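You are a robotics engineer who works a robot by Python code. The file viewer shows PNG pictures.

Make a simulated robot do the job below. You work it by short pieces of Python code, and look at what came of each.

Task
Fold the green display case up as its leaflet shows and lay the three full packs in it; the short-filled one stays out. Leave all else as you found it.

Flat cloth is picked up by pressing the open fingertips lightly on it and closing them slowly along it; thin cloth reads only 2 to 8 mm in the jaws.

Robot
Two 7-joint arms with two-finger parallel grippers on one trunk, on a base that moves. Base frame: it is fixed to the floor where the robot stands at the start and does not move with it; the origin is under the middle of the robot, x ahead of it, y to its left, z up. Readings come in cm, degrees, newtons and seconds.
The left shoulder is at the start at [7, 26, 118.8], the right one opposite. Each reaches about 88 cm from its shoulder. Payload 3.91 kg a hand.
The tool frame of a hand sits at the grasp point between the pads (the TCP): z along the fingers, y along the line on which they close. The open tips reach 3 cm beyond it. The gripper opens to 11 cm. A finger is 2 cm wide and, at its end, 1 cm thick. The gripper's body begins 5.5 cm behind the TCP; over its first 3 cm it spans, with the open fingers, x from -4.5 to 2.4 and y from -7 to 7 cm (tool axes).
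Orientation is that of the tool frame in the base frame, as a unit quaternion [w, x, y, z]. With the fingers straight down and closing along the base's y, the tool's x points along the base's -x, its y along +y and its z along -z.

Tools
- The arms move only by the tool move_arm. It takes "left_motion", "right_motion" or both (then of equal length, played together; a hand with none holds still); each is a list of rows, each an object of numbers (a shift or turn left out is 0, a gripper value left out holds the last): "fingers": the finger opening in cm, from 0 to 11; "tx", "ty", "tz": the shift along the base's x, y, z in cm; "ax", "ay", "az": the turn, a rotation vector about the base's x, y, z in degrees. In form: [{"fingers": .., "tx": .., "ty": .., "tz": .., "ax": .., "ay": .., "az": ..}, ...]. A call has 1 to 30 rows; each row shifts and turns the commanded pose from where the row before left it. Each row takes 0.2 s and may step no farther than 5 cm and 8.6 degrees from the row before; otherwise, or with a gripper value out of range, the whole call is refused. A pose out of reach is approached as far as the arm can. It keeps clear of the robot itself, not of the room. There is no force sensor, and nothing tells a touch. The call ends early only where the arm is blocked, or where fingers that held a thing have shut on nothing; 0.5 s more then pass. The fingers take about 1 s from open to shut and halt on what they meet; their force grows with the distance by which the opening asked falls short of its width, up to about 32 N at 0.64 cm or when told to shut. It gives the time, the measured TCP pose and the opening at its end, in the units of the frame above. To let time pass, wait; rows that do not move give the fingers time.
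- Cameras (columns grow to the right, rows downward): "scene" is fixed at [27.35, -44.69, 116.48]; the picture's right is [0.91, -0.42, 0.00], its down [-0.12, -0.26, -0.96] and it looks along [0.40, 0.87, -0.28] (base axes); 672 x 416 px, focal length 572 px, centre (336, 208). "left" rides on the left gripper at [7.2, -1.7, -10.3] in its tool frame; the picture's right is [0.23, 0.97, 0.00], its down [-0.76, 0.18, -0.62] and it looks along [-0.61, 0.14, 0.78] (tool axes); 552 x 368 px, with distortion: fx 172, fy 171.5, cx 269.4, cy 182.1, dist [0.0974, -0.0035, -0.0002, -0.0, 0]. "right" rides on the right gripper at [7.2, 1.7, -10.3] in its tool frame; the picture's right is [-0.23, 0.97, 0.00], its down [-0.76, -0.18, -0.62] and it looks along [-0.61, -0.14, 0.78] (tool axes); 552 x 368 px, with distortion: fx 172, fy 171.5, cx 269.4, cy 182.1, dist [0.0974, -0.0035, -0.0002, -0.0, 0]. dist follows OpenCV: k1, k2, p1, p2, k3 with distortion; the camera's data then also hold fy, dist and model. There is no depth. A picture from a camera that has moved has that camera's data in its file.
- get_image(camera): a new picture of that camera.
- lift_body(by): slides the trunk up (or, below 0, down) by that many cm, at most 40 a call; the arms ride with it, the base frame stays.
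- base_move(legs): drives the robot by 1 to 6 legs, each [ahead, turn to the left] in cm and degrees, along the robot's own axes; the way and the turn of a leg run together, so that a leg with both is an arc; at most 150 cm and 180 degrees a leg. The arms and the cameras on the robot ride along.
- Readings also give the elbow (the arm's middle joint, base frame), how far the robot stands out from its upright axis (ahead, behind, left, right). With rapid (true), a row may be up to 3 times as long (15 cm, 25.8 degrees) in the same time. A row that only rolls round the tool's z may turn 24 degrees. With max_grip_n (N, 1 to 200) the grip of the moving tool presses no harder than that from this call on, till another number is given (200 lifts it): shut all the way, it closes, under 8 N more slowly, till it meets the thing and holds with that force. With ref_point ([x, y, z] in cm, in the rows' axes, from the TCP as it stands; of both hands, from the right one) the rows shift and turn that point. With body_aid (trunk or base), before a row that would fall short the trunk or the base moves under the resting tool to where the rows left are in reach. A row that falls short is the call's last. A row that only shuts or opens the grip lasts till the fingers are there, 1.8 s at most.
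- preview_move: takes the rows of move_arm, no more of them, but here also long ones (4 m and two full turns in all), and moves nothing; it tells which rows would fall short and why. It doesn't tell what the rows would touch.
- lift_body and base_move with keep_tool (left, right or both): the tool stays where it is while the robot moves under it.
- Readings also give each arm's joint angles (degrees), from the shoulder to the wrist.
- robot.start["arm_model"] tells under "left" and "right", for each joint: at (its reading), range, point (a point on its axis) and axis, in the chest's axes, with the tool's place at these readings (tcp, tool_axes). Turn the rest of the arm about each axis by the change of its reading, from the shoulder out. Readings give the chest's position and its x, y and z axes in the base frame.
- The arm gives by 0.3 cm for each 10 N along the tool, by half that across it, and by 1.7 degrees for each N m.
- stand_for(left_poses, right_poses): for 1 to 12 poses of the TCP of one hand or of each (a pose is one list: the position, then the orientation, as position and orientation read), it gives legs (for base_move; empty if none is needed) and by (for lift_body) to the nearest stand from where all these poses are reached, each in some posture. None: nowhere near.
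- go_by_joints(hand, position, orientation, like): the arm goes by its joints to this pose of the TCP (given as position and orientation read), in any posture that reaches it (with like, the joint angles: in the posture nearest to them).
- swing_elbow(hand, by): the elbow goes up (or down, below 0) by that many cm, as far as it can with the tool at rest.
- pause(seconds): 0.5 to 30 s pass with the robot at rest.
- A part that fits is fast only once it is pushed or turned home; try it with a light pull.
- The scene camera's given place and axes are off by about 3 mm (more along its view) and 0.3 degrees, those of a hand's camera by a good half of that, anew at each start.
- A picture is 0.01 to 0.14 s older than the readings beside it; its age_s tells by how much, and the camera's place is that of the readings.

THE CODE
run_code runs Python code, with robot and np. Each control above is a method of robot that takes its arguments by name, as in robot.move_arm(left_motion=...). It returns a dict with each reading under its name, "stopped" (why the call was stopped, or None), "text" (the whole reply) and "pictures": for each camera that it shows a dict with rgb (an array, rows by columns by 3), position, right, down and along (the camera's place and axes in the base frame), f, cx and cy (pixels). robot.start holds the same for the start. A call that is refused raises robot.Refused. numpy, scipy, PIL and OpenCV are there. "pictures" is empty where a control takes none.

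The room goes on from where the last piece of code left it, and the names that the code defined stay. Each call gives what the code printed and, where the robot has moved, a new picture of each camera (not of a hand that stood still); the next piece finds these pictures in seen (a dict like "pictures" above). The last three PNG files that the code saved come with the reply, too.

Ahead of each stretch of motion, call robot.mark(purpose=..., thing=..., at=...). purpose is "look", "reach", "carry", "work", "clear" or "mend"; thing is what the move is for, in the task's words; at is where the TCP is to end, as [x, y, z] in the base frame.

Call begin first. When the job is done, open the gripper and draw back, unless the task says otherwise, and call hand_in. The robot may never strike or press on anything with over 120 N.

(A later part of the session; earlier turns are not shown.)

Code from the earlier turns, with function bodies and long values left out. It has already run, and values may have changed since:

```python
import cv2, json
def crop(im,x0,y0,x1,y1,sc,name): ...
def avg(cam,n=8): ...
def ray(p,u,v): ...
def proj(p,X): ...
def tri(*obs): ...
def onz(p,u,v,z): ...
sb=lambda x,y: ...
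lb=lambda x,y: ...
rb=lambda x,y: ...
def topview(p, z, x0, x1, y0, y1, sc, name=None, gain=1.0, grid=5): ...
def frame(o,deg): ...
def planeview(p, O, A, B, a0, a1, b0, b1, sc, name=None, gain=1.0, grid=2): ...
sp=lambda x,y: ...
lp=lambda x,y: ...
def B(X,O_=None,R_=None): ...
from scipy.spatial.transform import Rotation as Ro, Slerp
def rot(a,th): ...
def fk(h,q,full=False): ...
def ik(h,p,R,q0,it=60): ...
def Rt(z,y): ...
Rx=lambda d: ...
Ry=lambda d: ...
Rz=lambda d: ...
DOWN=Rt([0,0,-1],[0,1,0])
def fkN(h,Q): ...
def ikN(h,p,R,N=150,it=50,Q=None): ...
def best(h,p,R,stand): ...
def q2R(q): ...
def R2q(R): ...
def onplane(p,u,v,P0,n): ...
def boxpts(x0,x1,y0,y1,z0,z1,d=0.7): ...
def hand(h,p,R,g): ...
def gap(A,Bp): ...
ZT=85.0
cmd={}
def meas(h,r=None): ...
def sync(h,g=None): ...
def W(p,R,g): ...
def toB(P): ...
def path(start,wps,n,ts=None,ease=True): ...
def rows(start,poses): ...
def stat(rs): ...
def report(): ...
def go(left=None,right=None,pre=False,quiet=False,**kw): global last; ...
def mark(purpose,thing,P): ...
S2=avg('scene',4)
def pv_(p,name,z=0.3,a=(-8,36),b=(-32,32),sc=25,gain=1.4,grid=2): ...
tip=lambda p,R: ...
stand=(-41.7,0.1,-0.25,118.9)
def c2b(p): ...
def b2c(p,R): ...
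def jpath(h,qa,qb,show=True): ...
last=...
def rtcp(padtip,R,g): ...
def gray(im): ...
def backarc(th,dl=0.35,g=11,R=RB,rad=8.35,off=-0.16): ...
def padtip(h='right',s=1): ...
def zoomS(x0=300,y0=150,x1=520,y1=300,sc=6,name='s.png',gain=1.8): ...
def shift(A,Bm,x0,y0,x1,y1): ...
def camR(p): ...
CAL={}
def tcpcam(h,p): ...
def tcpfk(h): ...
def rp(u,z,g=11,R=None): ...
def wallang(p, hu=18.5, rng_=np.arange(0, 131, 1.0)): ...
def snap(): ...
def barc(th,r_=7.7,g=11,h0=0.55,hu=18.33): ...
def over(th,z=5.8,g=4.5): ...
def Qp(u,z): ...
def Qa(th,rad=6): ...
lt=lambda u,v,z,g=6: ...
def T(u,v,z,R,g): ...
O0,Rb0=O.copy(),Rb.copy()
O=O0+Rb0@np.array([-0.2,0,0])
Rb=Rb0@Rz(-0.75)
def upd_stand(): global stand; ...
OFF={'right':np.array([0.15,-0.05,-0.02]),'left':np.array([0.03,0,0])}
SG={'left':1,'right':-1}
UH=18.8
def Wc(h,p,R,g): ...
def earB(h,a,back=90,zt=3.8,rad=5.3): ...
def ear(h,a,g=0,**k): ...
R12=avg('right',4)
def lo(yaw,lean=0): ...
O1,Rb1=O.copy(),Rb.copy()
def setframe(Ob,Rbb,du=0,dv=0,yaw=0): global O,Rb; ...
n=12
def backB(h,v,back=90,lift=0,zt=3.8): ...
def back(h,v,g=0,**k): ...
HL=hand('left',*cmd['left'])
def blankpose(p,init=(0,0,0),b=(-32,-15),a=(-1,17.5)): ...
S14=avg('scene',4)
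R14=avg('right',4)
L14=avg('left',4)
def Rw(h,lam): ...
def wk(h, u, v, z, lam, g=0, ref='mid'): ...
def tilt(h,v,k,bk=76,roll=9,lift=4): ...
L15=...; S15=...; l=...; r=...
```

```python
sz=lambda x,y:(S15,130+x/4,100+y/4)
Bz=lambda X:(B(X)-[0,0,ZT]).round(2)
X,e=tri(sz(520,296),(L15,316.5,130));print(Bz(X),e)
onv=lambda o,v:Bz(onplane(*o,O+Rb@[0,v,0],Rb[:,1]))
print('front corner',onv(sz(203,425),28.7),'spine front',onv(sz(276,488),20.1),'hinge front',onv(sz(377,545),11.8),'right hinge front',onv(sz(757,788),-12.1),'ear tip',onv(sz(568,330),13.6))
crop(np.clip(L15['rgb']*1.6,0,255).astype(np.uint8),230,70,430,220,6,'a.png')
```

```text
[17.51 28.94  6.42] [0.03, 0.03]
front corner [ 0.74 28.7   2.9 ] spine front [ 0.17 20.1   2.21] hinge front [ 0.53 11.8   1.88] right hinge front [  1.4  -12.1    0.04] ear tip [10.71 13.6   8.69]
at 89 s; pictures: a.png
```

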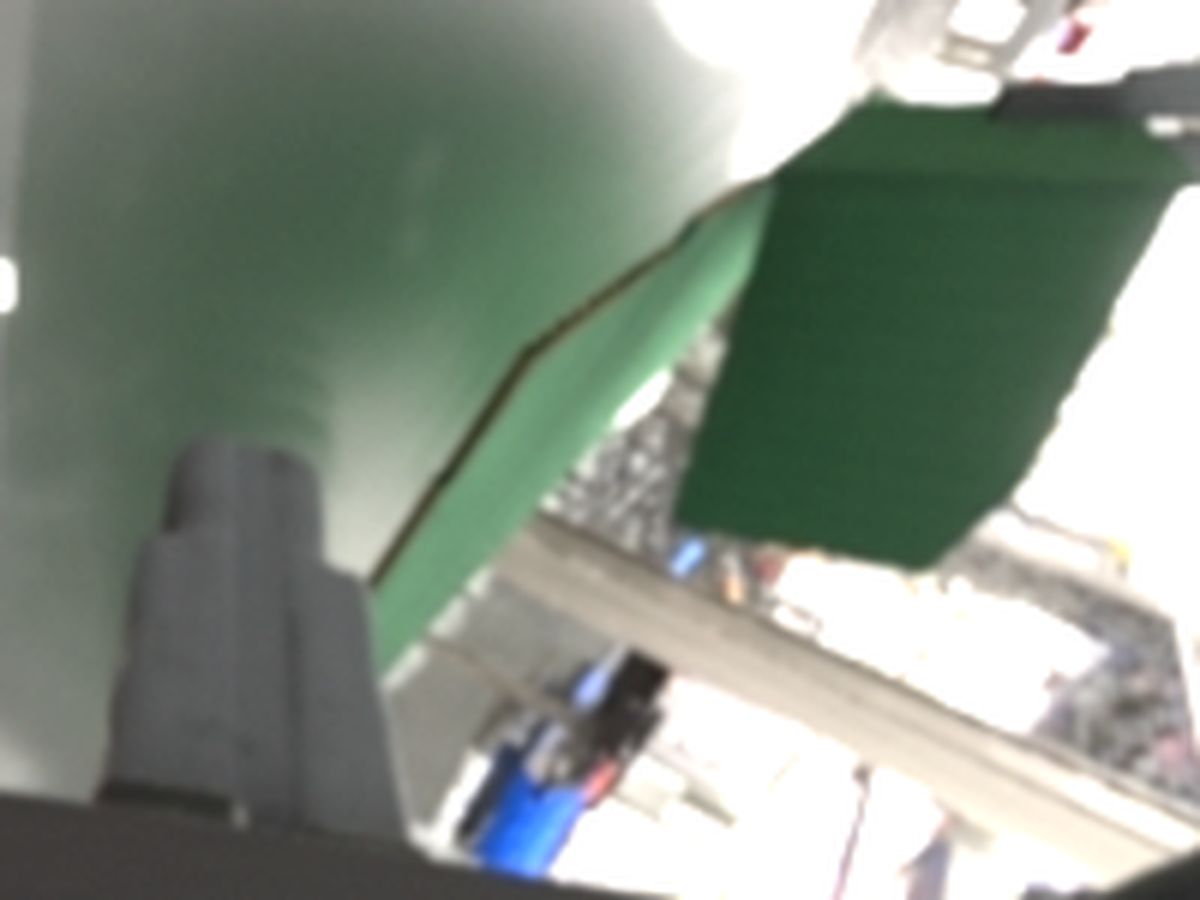

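```python
pR,RR,_=meas('right')
for n,q in dict(tl=(798,198),tr=(1215,325),bl=(752,376),br=(1160,548)).items():
    X=onplane(*sz(*q),pR,RR[:,1]);print(n,Bz(X),((X-pR)@RR).round(2))
print(Bz(tri(sz(752,376),(L15,230+775/6,70+178/6))[0]),Bz(tri(sz(798,198),(L15,230+1185/6,70+178/6))[0]))
print(np.degrees(Ro.from_matrix(toB(meas('right'))[1]@(Rz(90)@DOWN).T).as_rotvec()))
```

```text
tl [20.25 10.23 13.66] [-13.6   -0.     0.52]
tr [ 20.77 -13.09  12.5 ] [ 9.63  0.   -1.93]
bl [18.34 11.05  5.98] [-13.24   0.     8.47]
br [ 18.82 -12.77   4.56] [10.52  0.    6.2 ]
[18.42 11.19  5.91] [20.48 10.56 13.42]
[ 8.67676969 13.89003794  0.88460267]
at 89 s; pictures: none, as the robot has not moved
```

```python
R15=avg('right',4)
crop(np.clip(np.hstack([R12['rgb'][0:220,190:320],R15['rgb'][0:220,190:320]])*1.6,0,255).astype(np.uint8),0,0,260,220,5,'a.png')
def edgepts(p,ys,x0=170,x1=290):
    im=p['rgb'].astype(float);out=[]
    for y in ys:
        w=np.clip((im[y-4:y+5,x0:x1,0]-im[y-4:y+5,x0:x1,2]).mean(0)-8,0,None);out.append((x0+.5+(w*np.arange(x1-x0)).sum()/w.sum(),y+.5))
    return out
for p in(R12,R15):
    Rr_=camR(p)@CAL['right'][1].T;pp_=p['position']-Rr_@CAL['right'][0]
    print([((onplane(p,u,v,pp_,Rr_[:,1])-pp_)@Rr_).round(2) for u,v in edgepts(p,(10,60,110,150))])
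print(robot.get_image(camera='scene').keys())
```

```text
[array([ 8.26, -0.  , -1.74]), array([ 6.94, -0.  , -1.76]), array([ 4.95, -0.  , -1.37]), array([ 2.69, -0.  , -1.34])]
[array([ 8.23,  0.  , -2.03]), array([ 6.96, -0.  , -1.99]), array([ 4.73, -0.  , -0.63]), array([ 2.44, -0.  , -0.88])]
dict_keys(['stopped', 'text', 'taken', 'pictures'])
at 89 s; pictures: a.png
```

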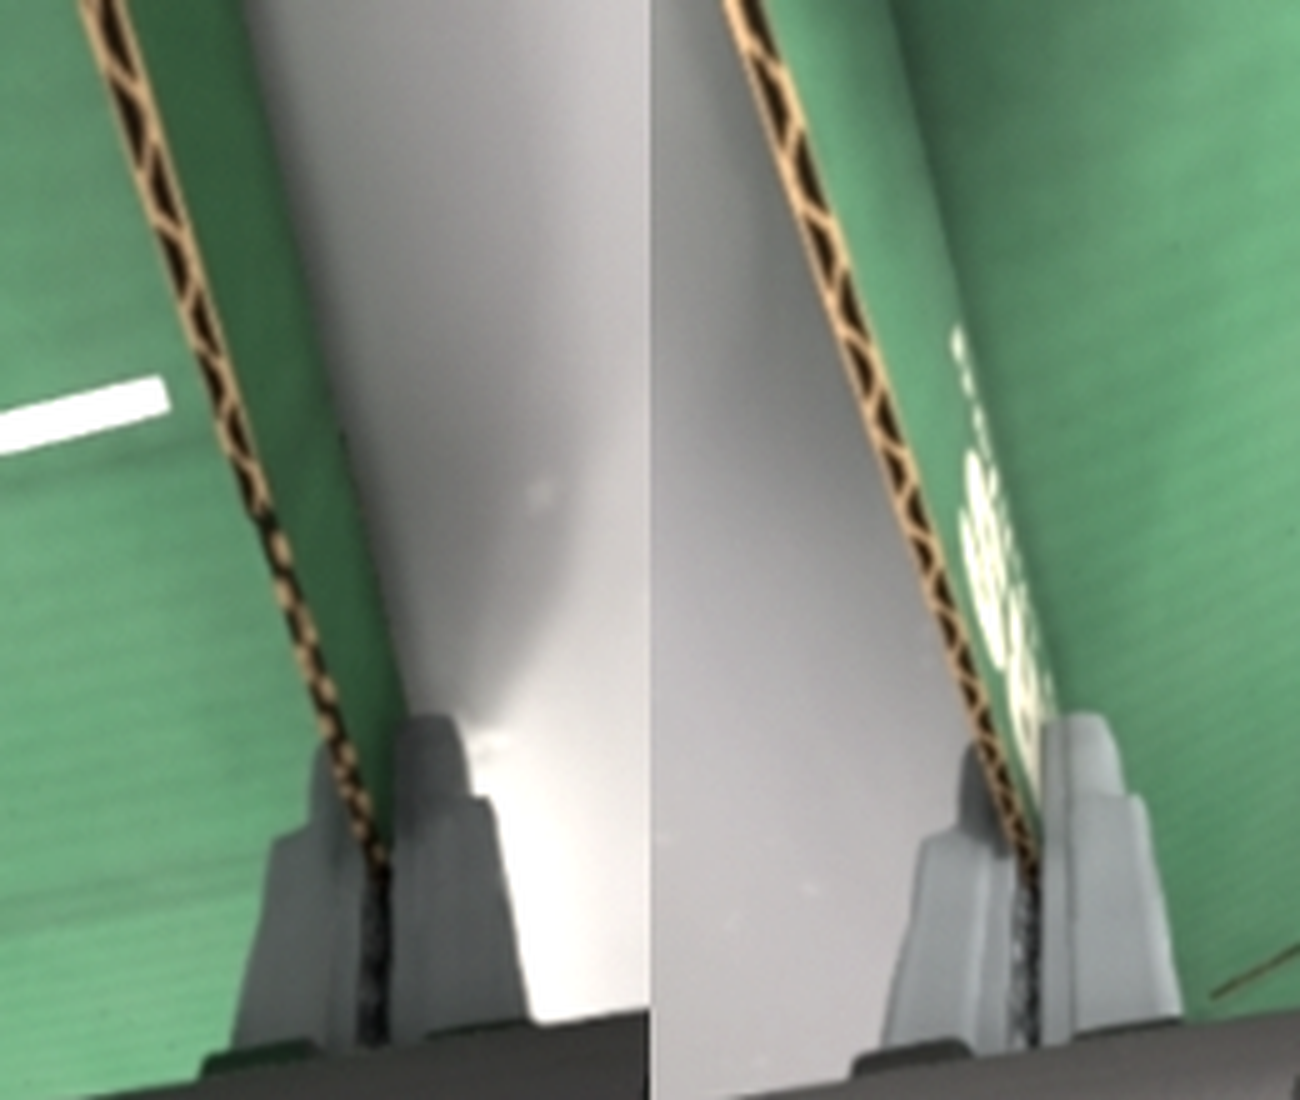

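```python
l=path(cmd['left'],[wk('left',15,28,3.9,55,0,'top'),wk('left',15,25,3.8,55,0,'top')],6)
r=path(cmd['right'],[tilt('right',-2,1,lift=6.2)],4);r+=[r[-1]]*2
mark('reach','left side wall of the green display case',l[-1]);go(l,r);S15=zoomS(130,100,530,370,4);L15=avg('left',4)
crop(np.clip(L15['rgb']*1.6,0,255).astype(np.uint8),230,70,430,220,6,'a.png')
```

```text
t 91.0 stopped None chest z 118.82
left [14.99 28.14  4.68] g 0.0 dev [-0.01  0.08 -0.05] [-0.2  0.3  0.3] [87.7, 57.8, -114.3, 100.1, -22.2, 32.3, -35.4]
right [20.36 -3.27 14.24] g 0.19 dev [ 0.17 -0.11 -0.14] [-0.2 -0.2 -0.3] [107.3, 2.1, -116.1, 64.5, -73.6, 42.7, 59.3]
at 91 s; pictures: scene, right, left, s.png, a.png
```

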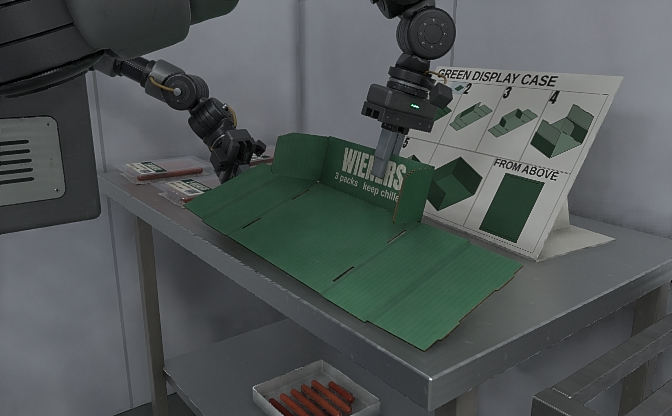

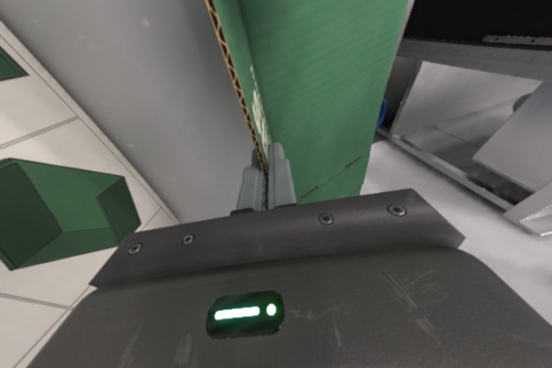

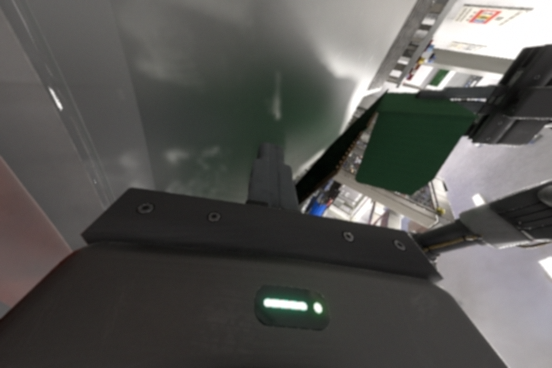

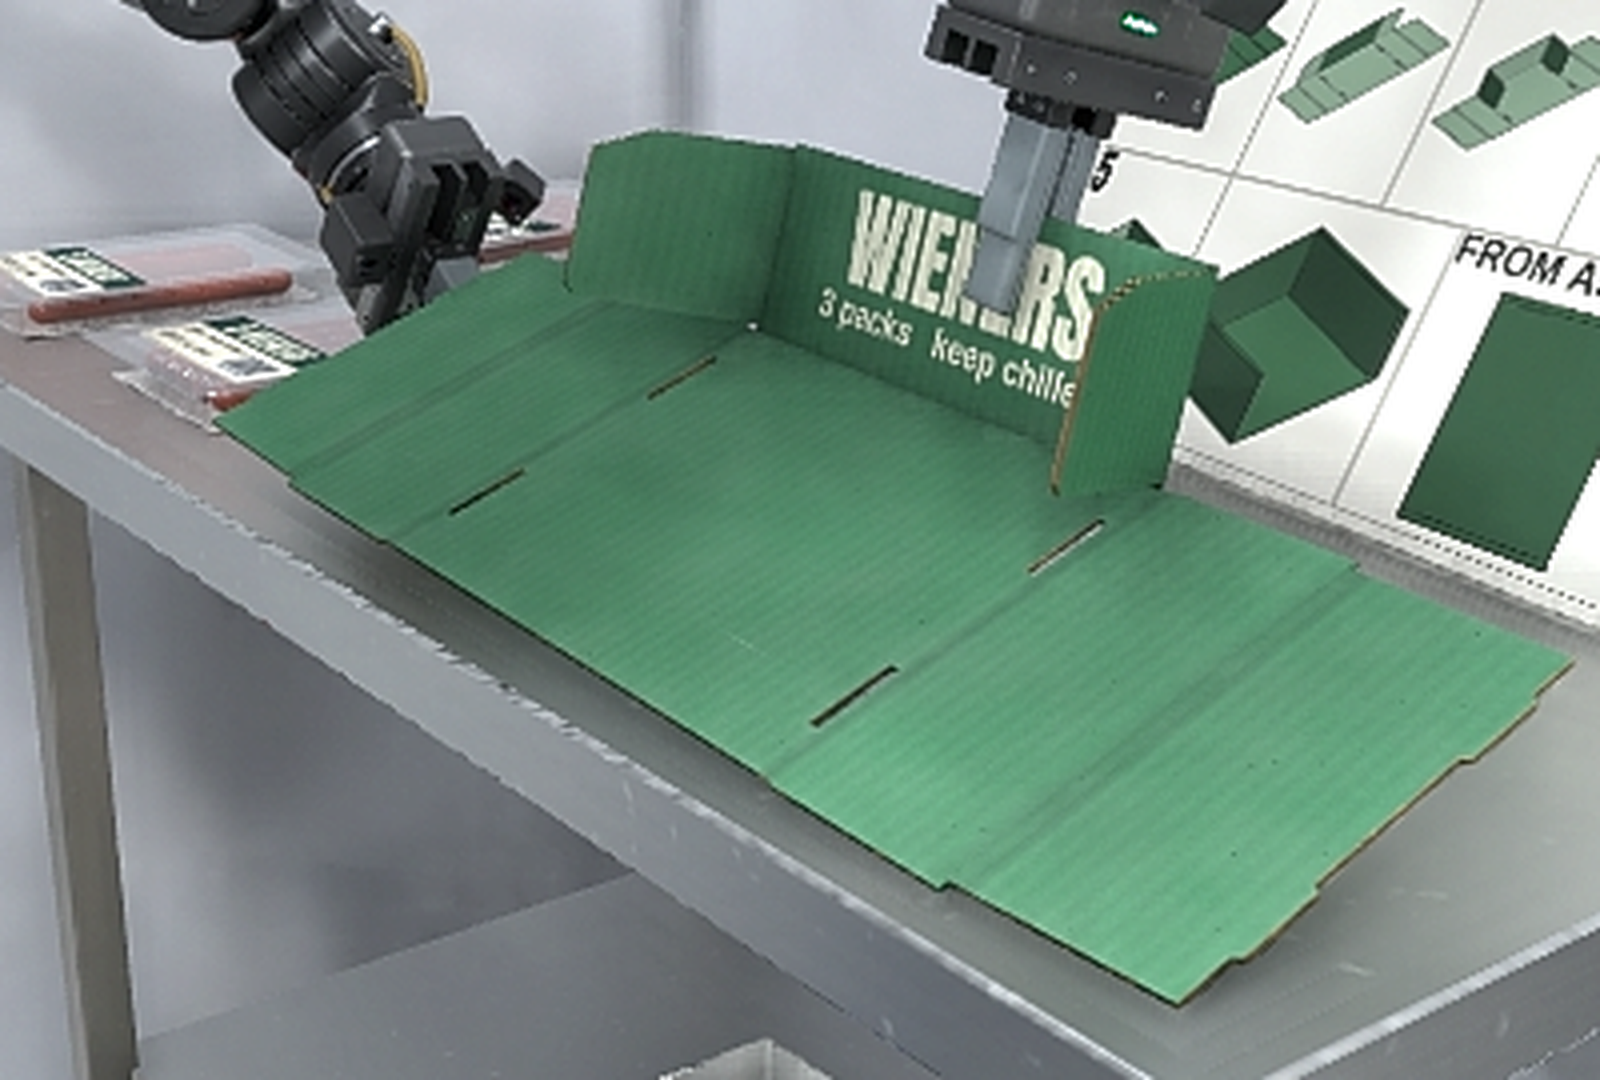

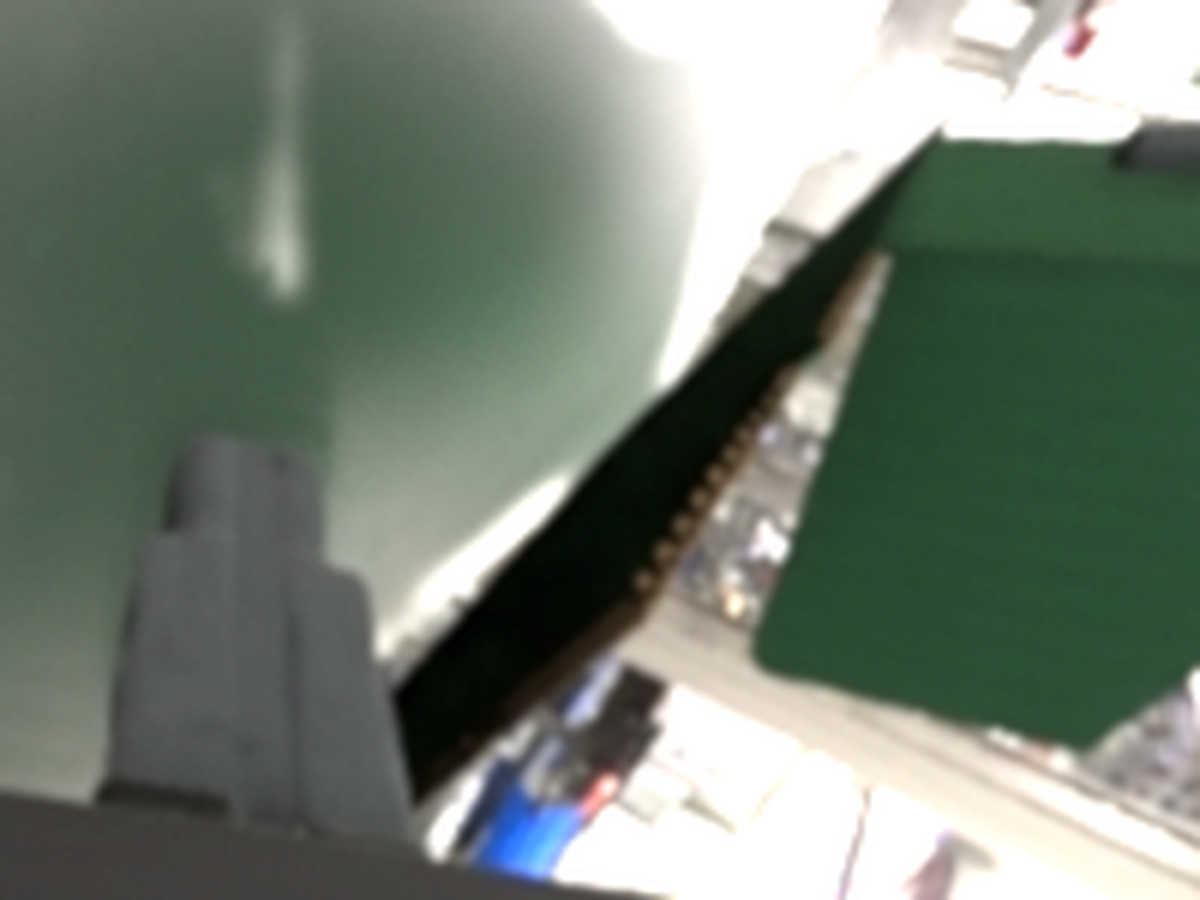

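```python
def hold(h,v,bk,zt,roll,lift=0):
    p,R=backB(h,v,bk,lift,zt);return Wc(h,p,Ry(90-bk)@Rx(roll)@Ry(bk-90)@R,0)
def pol(h,u,rho,al,lam,g=0): 
    a=np.radians(al);return wk(h,u,12.1+rho*np.cos(a)+0.15*np.sin(a),0.15+rho*np.sin(a)-0.15*np.cos(a),lam,g,'top')
l=path(cmd['left'],[pol('left',15,13.2,19,55),pol('left',15,12.5,30,58),pol('left',15,11.2,45,62),pol('left',15,9.6,58,64)],13,ts=[5,8,10.5,13])
r=path(cmd['right'],[hold('right',-2.43,76,4.4,5.5)],9);r+=[r[-1]]*4
mark('work','left side wall of the green display case',pol('left',15,7.4,90,60))
pv=go(l,r,pre=True)
if 'every row' in pv['text']:
    go(l,r);S15=zoomS(130,100,530,370,4);L15=avg('left',4)
    crop(np.clip(L15['rgb']*1.6,0,255).astype(np.uint8),180,30,430,220,5,'a.png')
```

```text
{'left_motion': (13, np.float64(1.8), np.float64(2.1)), 'right_motion': (13, np.float64(1.3), np.float64(0.7))}
every row is in reach
t 93.9 stopped None chest z 118.83
left [15.08 20.74  8.74] g 0.0 dev [0.08 0.26 0.08] [0.2 0.  0.1] [85.1, 53.8, -109.3, 104.5, -14.3, 28.9, -27.2]
right [20.69 -2.62  7.3 ] g 0.21 dev [ 0.36 -0.19  0.04] [-0.   0.1  0.4] [101.1, -1.9, -121.0, 60.5, -69.7, 39.8, 61.2]
at 94 s; pictures: scene, right, left, s.png, a.png
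```

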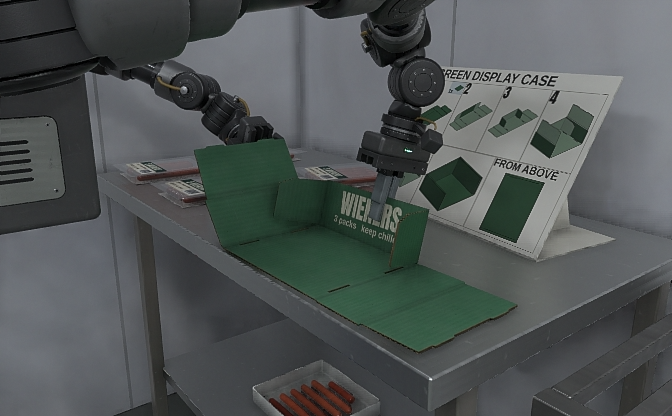

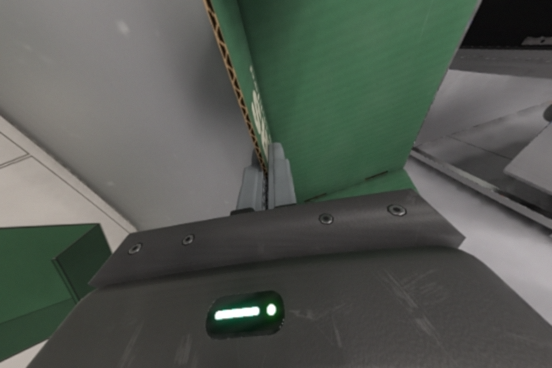

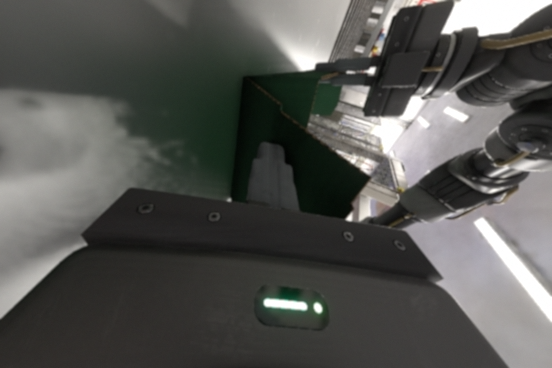

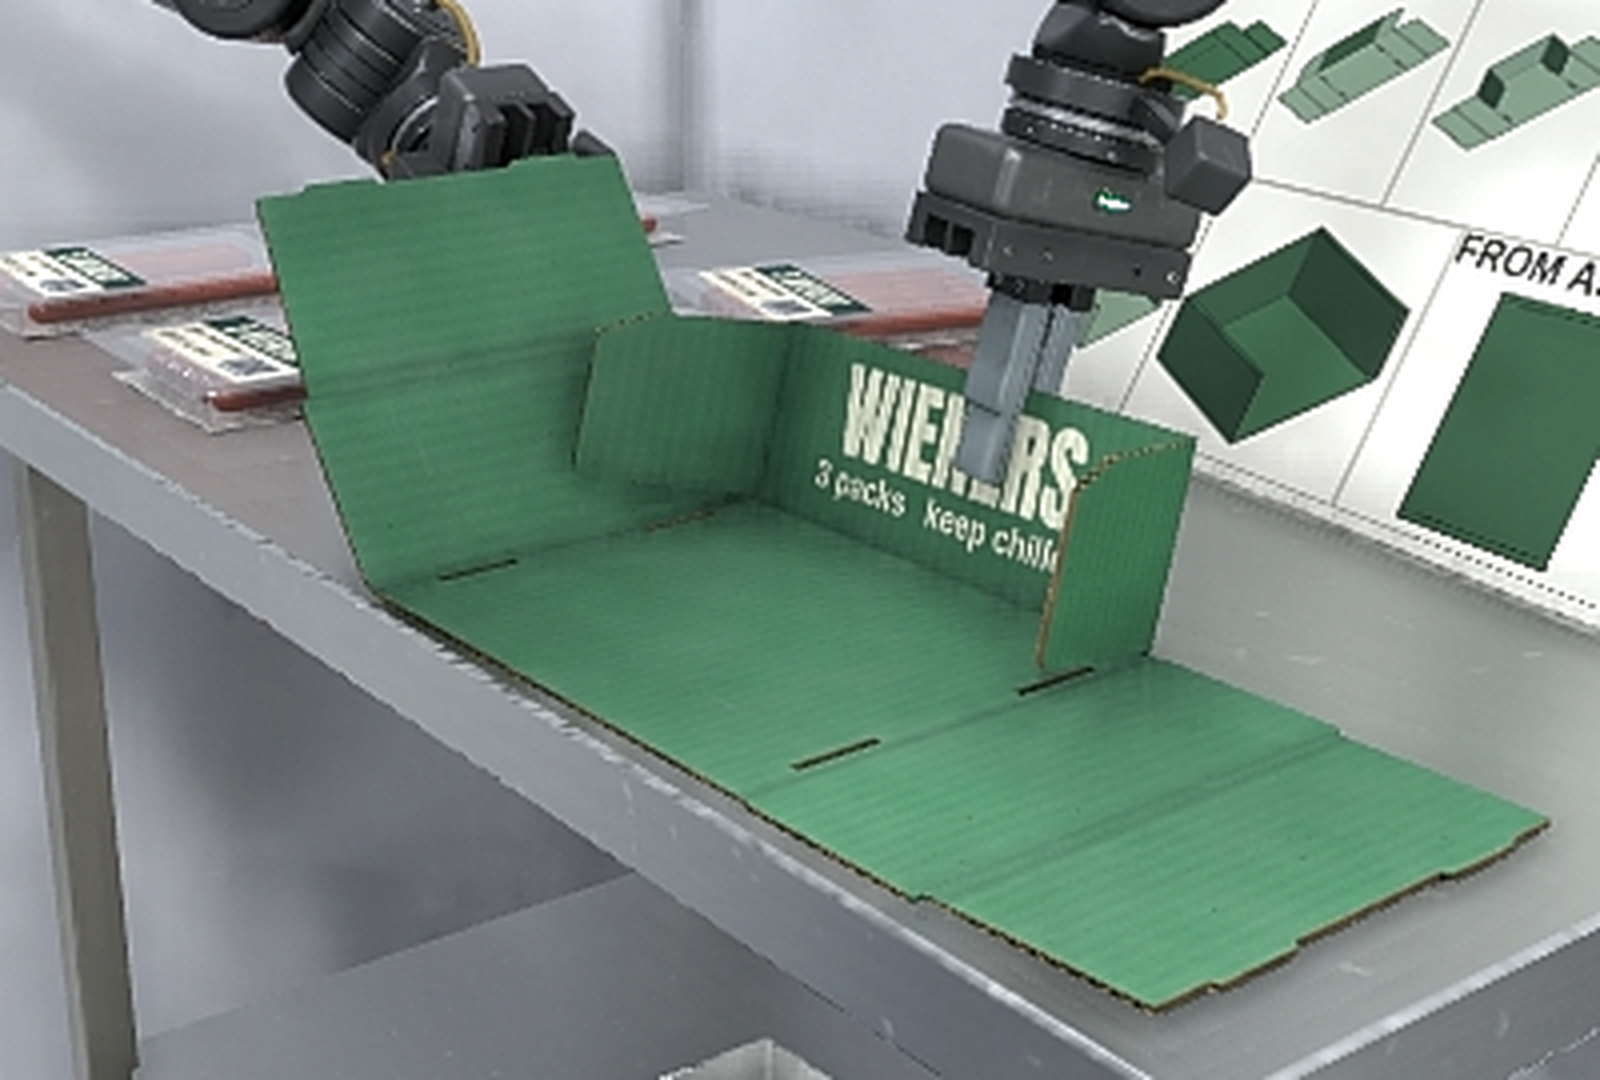

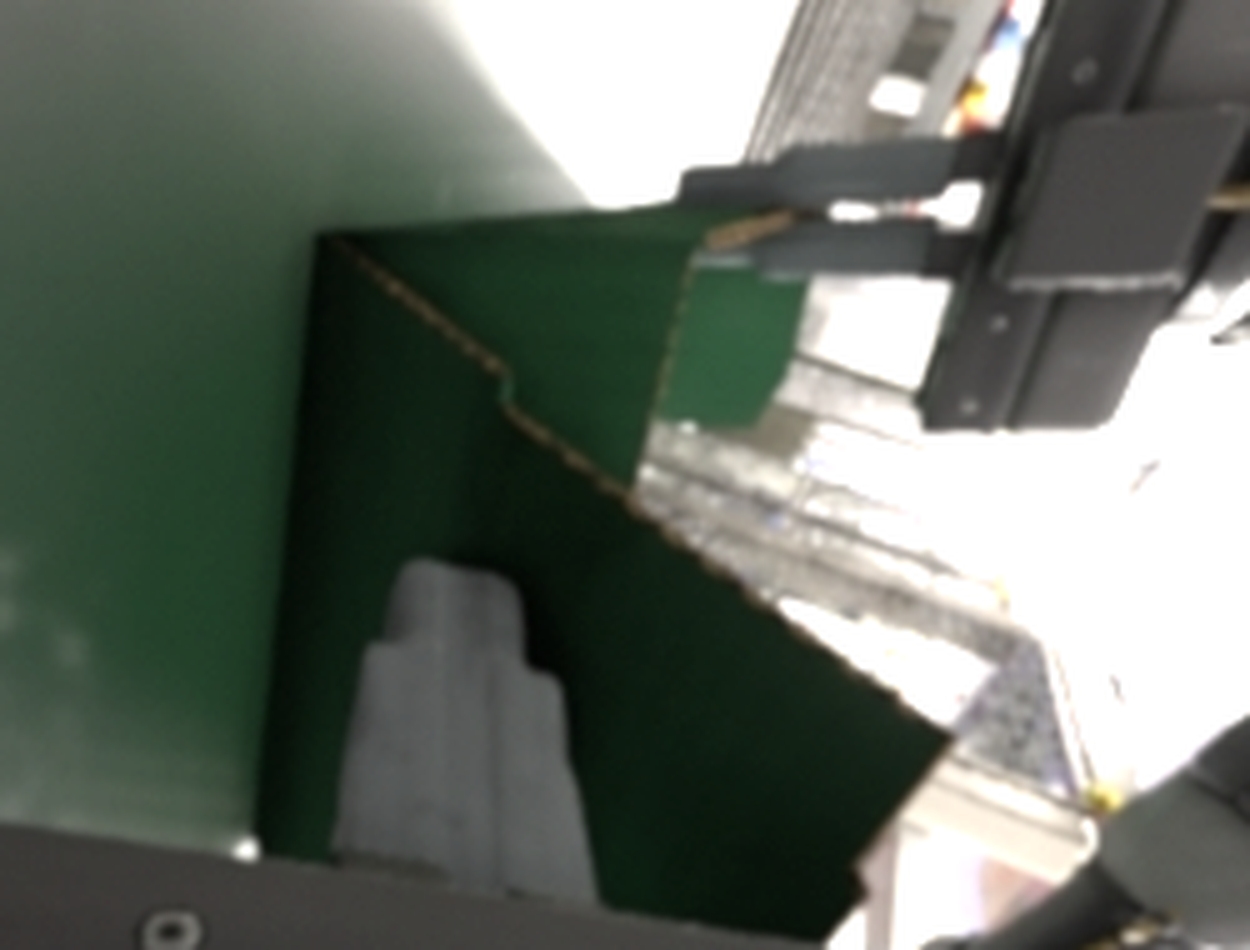

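```python
l=path(cmd['left'],[pol('left',15,8.3,70,64),pol('left',15,7.6,80,62),pol('left',15,7.3,90,60)],7)
go(l,None);S15=zoomS(130,100,530,370,4);L15=avg('left',4)
crop(np.clip(L15['rgb']*1.6,0,255).astype(np.uint8),130,30,430,220,5,'a.png');print(blankpose(S15))
```

```text
t 95.8 stopped None chest z 118.83
left [14.96 15.55  8.22] g 0.0 dev [-0.04  0.18  0.11] [-0.4  0.   0.1] [85.1, 47.3, -108.0, 106.0, -16.5, 20.5, -23.9]
right [20.68 -2.59  7.3 ] g 0.21 dev [ 0.34 -0.16  0.04] [-0.  -0.1  0.4] [101.1, -1.9, -120.9, 60.5, -69.7, 39.7, 61.3]
(array([-0.02, -0.61,  1.36]), 0.12)
at 96 s; pictures: scene, left, s.png, a.png
```

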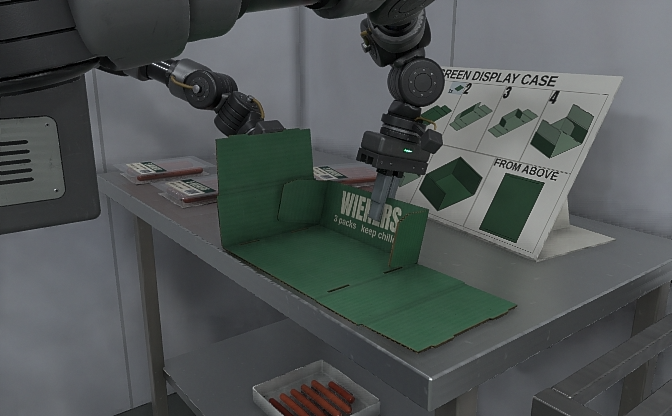

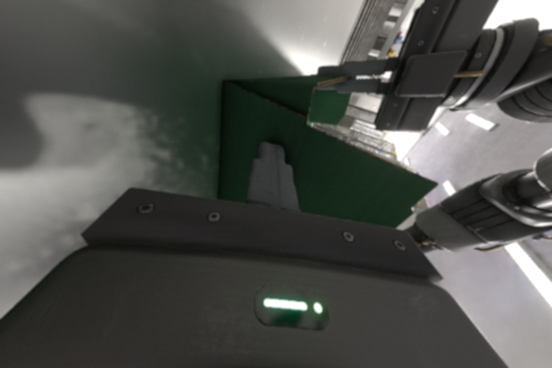

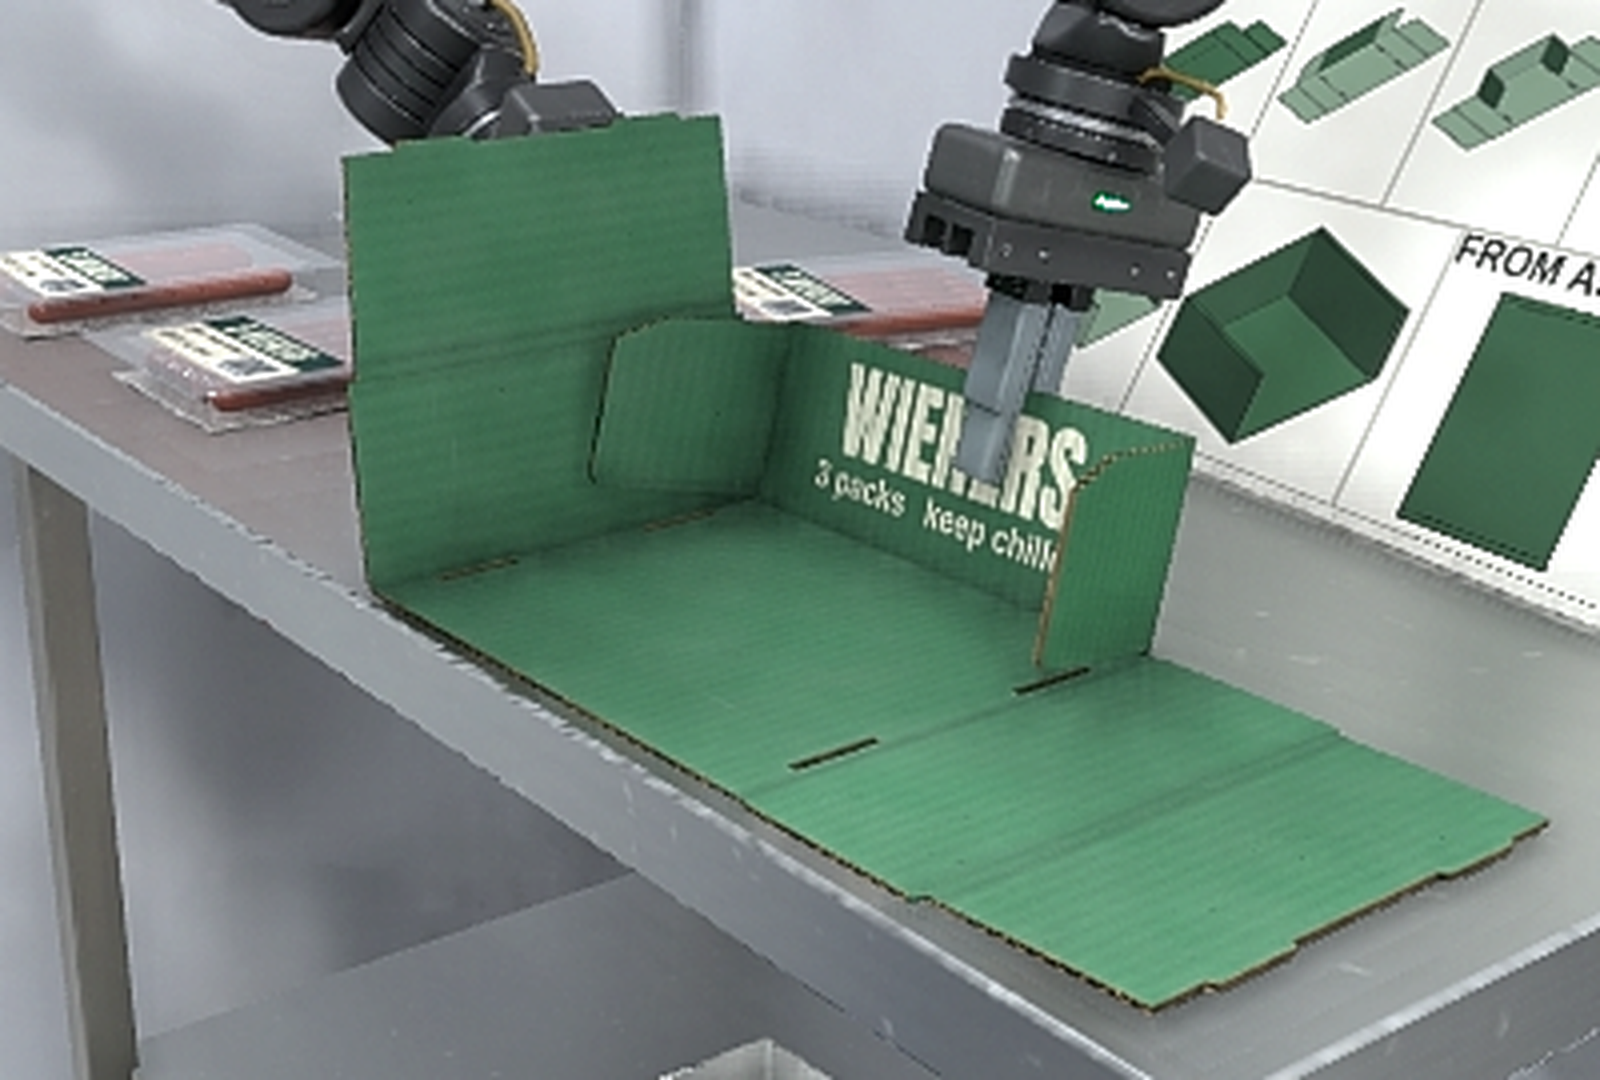

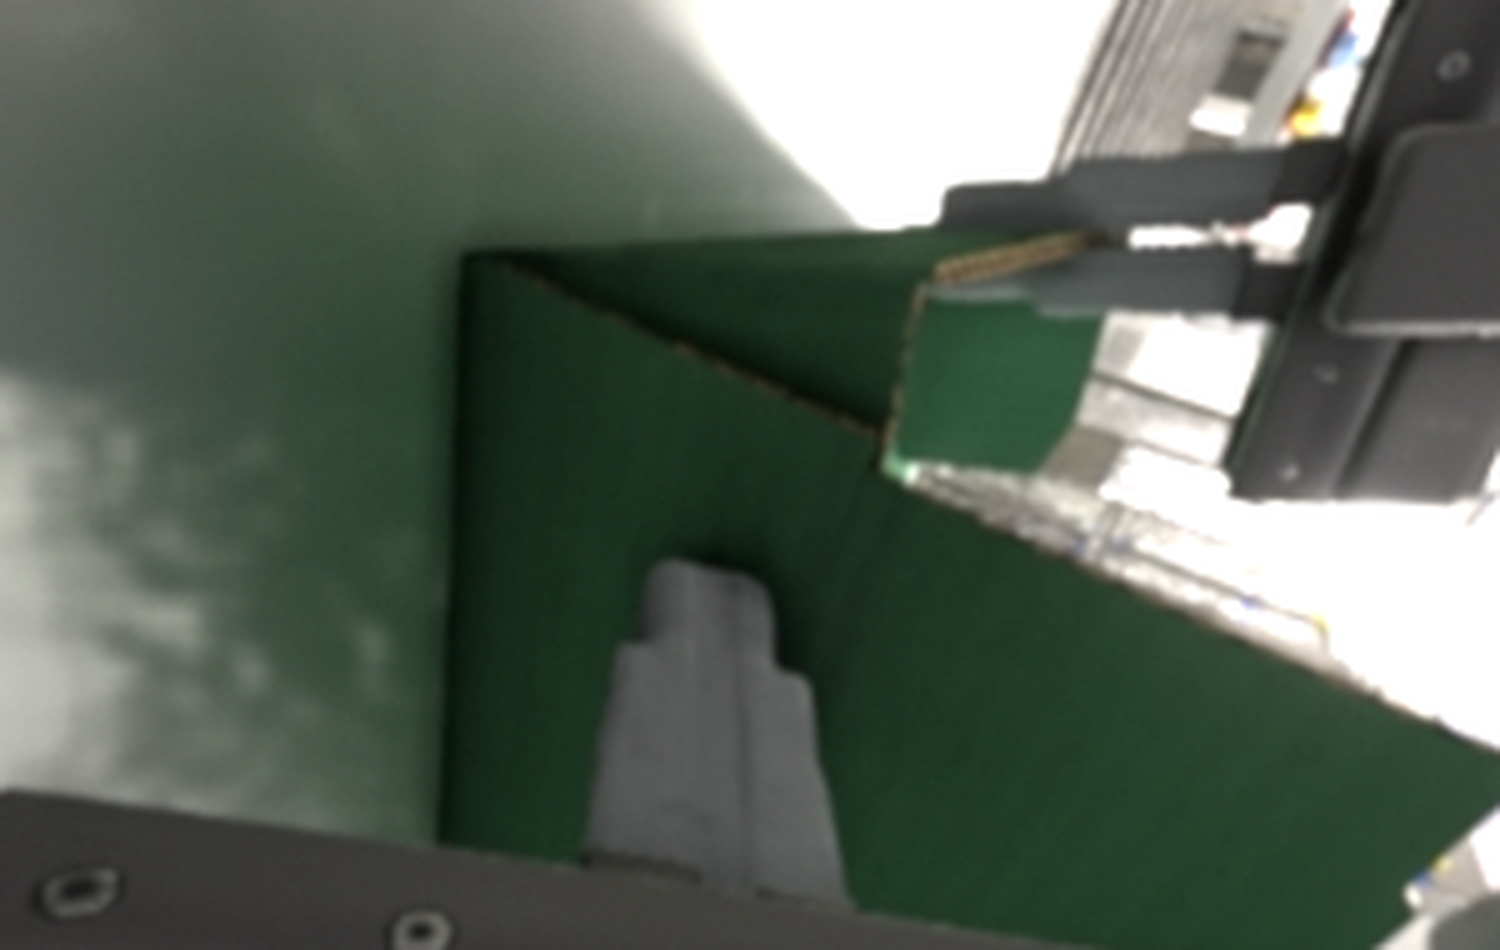

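```python
l=path(cmd['left'],[pol('left',15,12,74,58),pol('left',15,17,60,55),pol('left',15.5,20,59,50),Wc('left',(19,17,19),Ry(7)@Rx(-20)@Rz(225)@DOWN,2),back('left',4.5,4.5,back=76,zt=10)],26,ts=[3,6,8,17,26])
r=[cmd['right']]*8+[hold('right',-2.43,76,4.4,5.5)[:2]+(3.5,)]*2
r+=path(r[-1],[hold('right',-3,76,10,5.5)[:2]+(3.5,),Wc('right',(18.5,-17,15),Ry(6)@Rx(25)@Rz(135)@DOWN,1),wk('right',15,32,8.5,48,0),wk('right',15,32,3.4,55,0)],16,ts=[3,8,13.5,16])
print(min(gap(hand('left',*a),hand('right',*b)) for a,b in zip(l,r)))
pv=go(l,r,pre=True)
if 'every row' in pv['text']:
    mark('reach','right side wall of the green display case',r[-1]);go(l,r,rapid=True);S15=zoomS(130,100,530,370,4);L15=avg('left',4);print(blankpose(S15,a=(-1,9)))
    pv_(L15,'b.png',0.3,(-4,26),(-18,18),40,1.5,1)
```

```text
12.7
{'left_motion': (26, np.float64(2.5), np.float64(10.2)), 'right_motion': (26, np.float64(6.3), np.float64(16.3))}
every row is in reach
t 101.6 stopped None chest z 118.87
left [21.76  4.56 12.77] g 4.51 dev [-0.15  0.03  0.12] [-0.1 -0.2 -0.1] [106.6, -14.8, -131.2, 47.2, -73.6, 54.6, 61.2]
right [ 15.02 -34.5    5.15] g 0.01 dev [ 0.24 -0.04 -0.05] [0.1 0.2 0.1] [92.7, 58.1, -121.7, 77.1, -32.5, 58.0, -54.1]
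(array([-0.18, -0.42,  1.35]), 0.13)
at 102 s; pictures: scene, right, left, s.png, b.png
```

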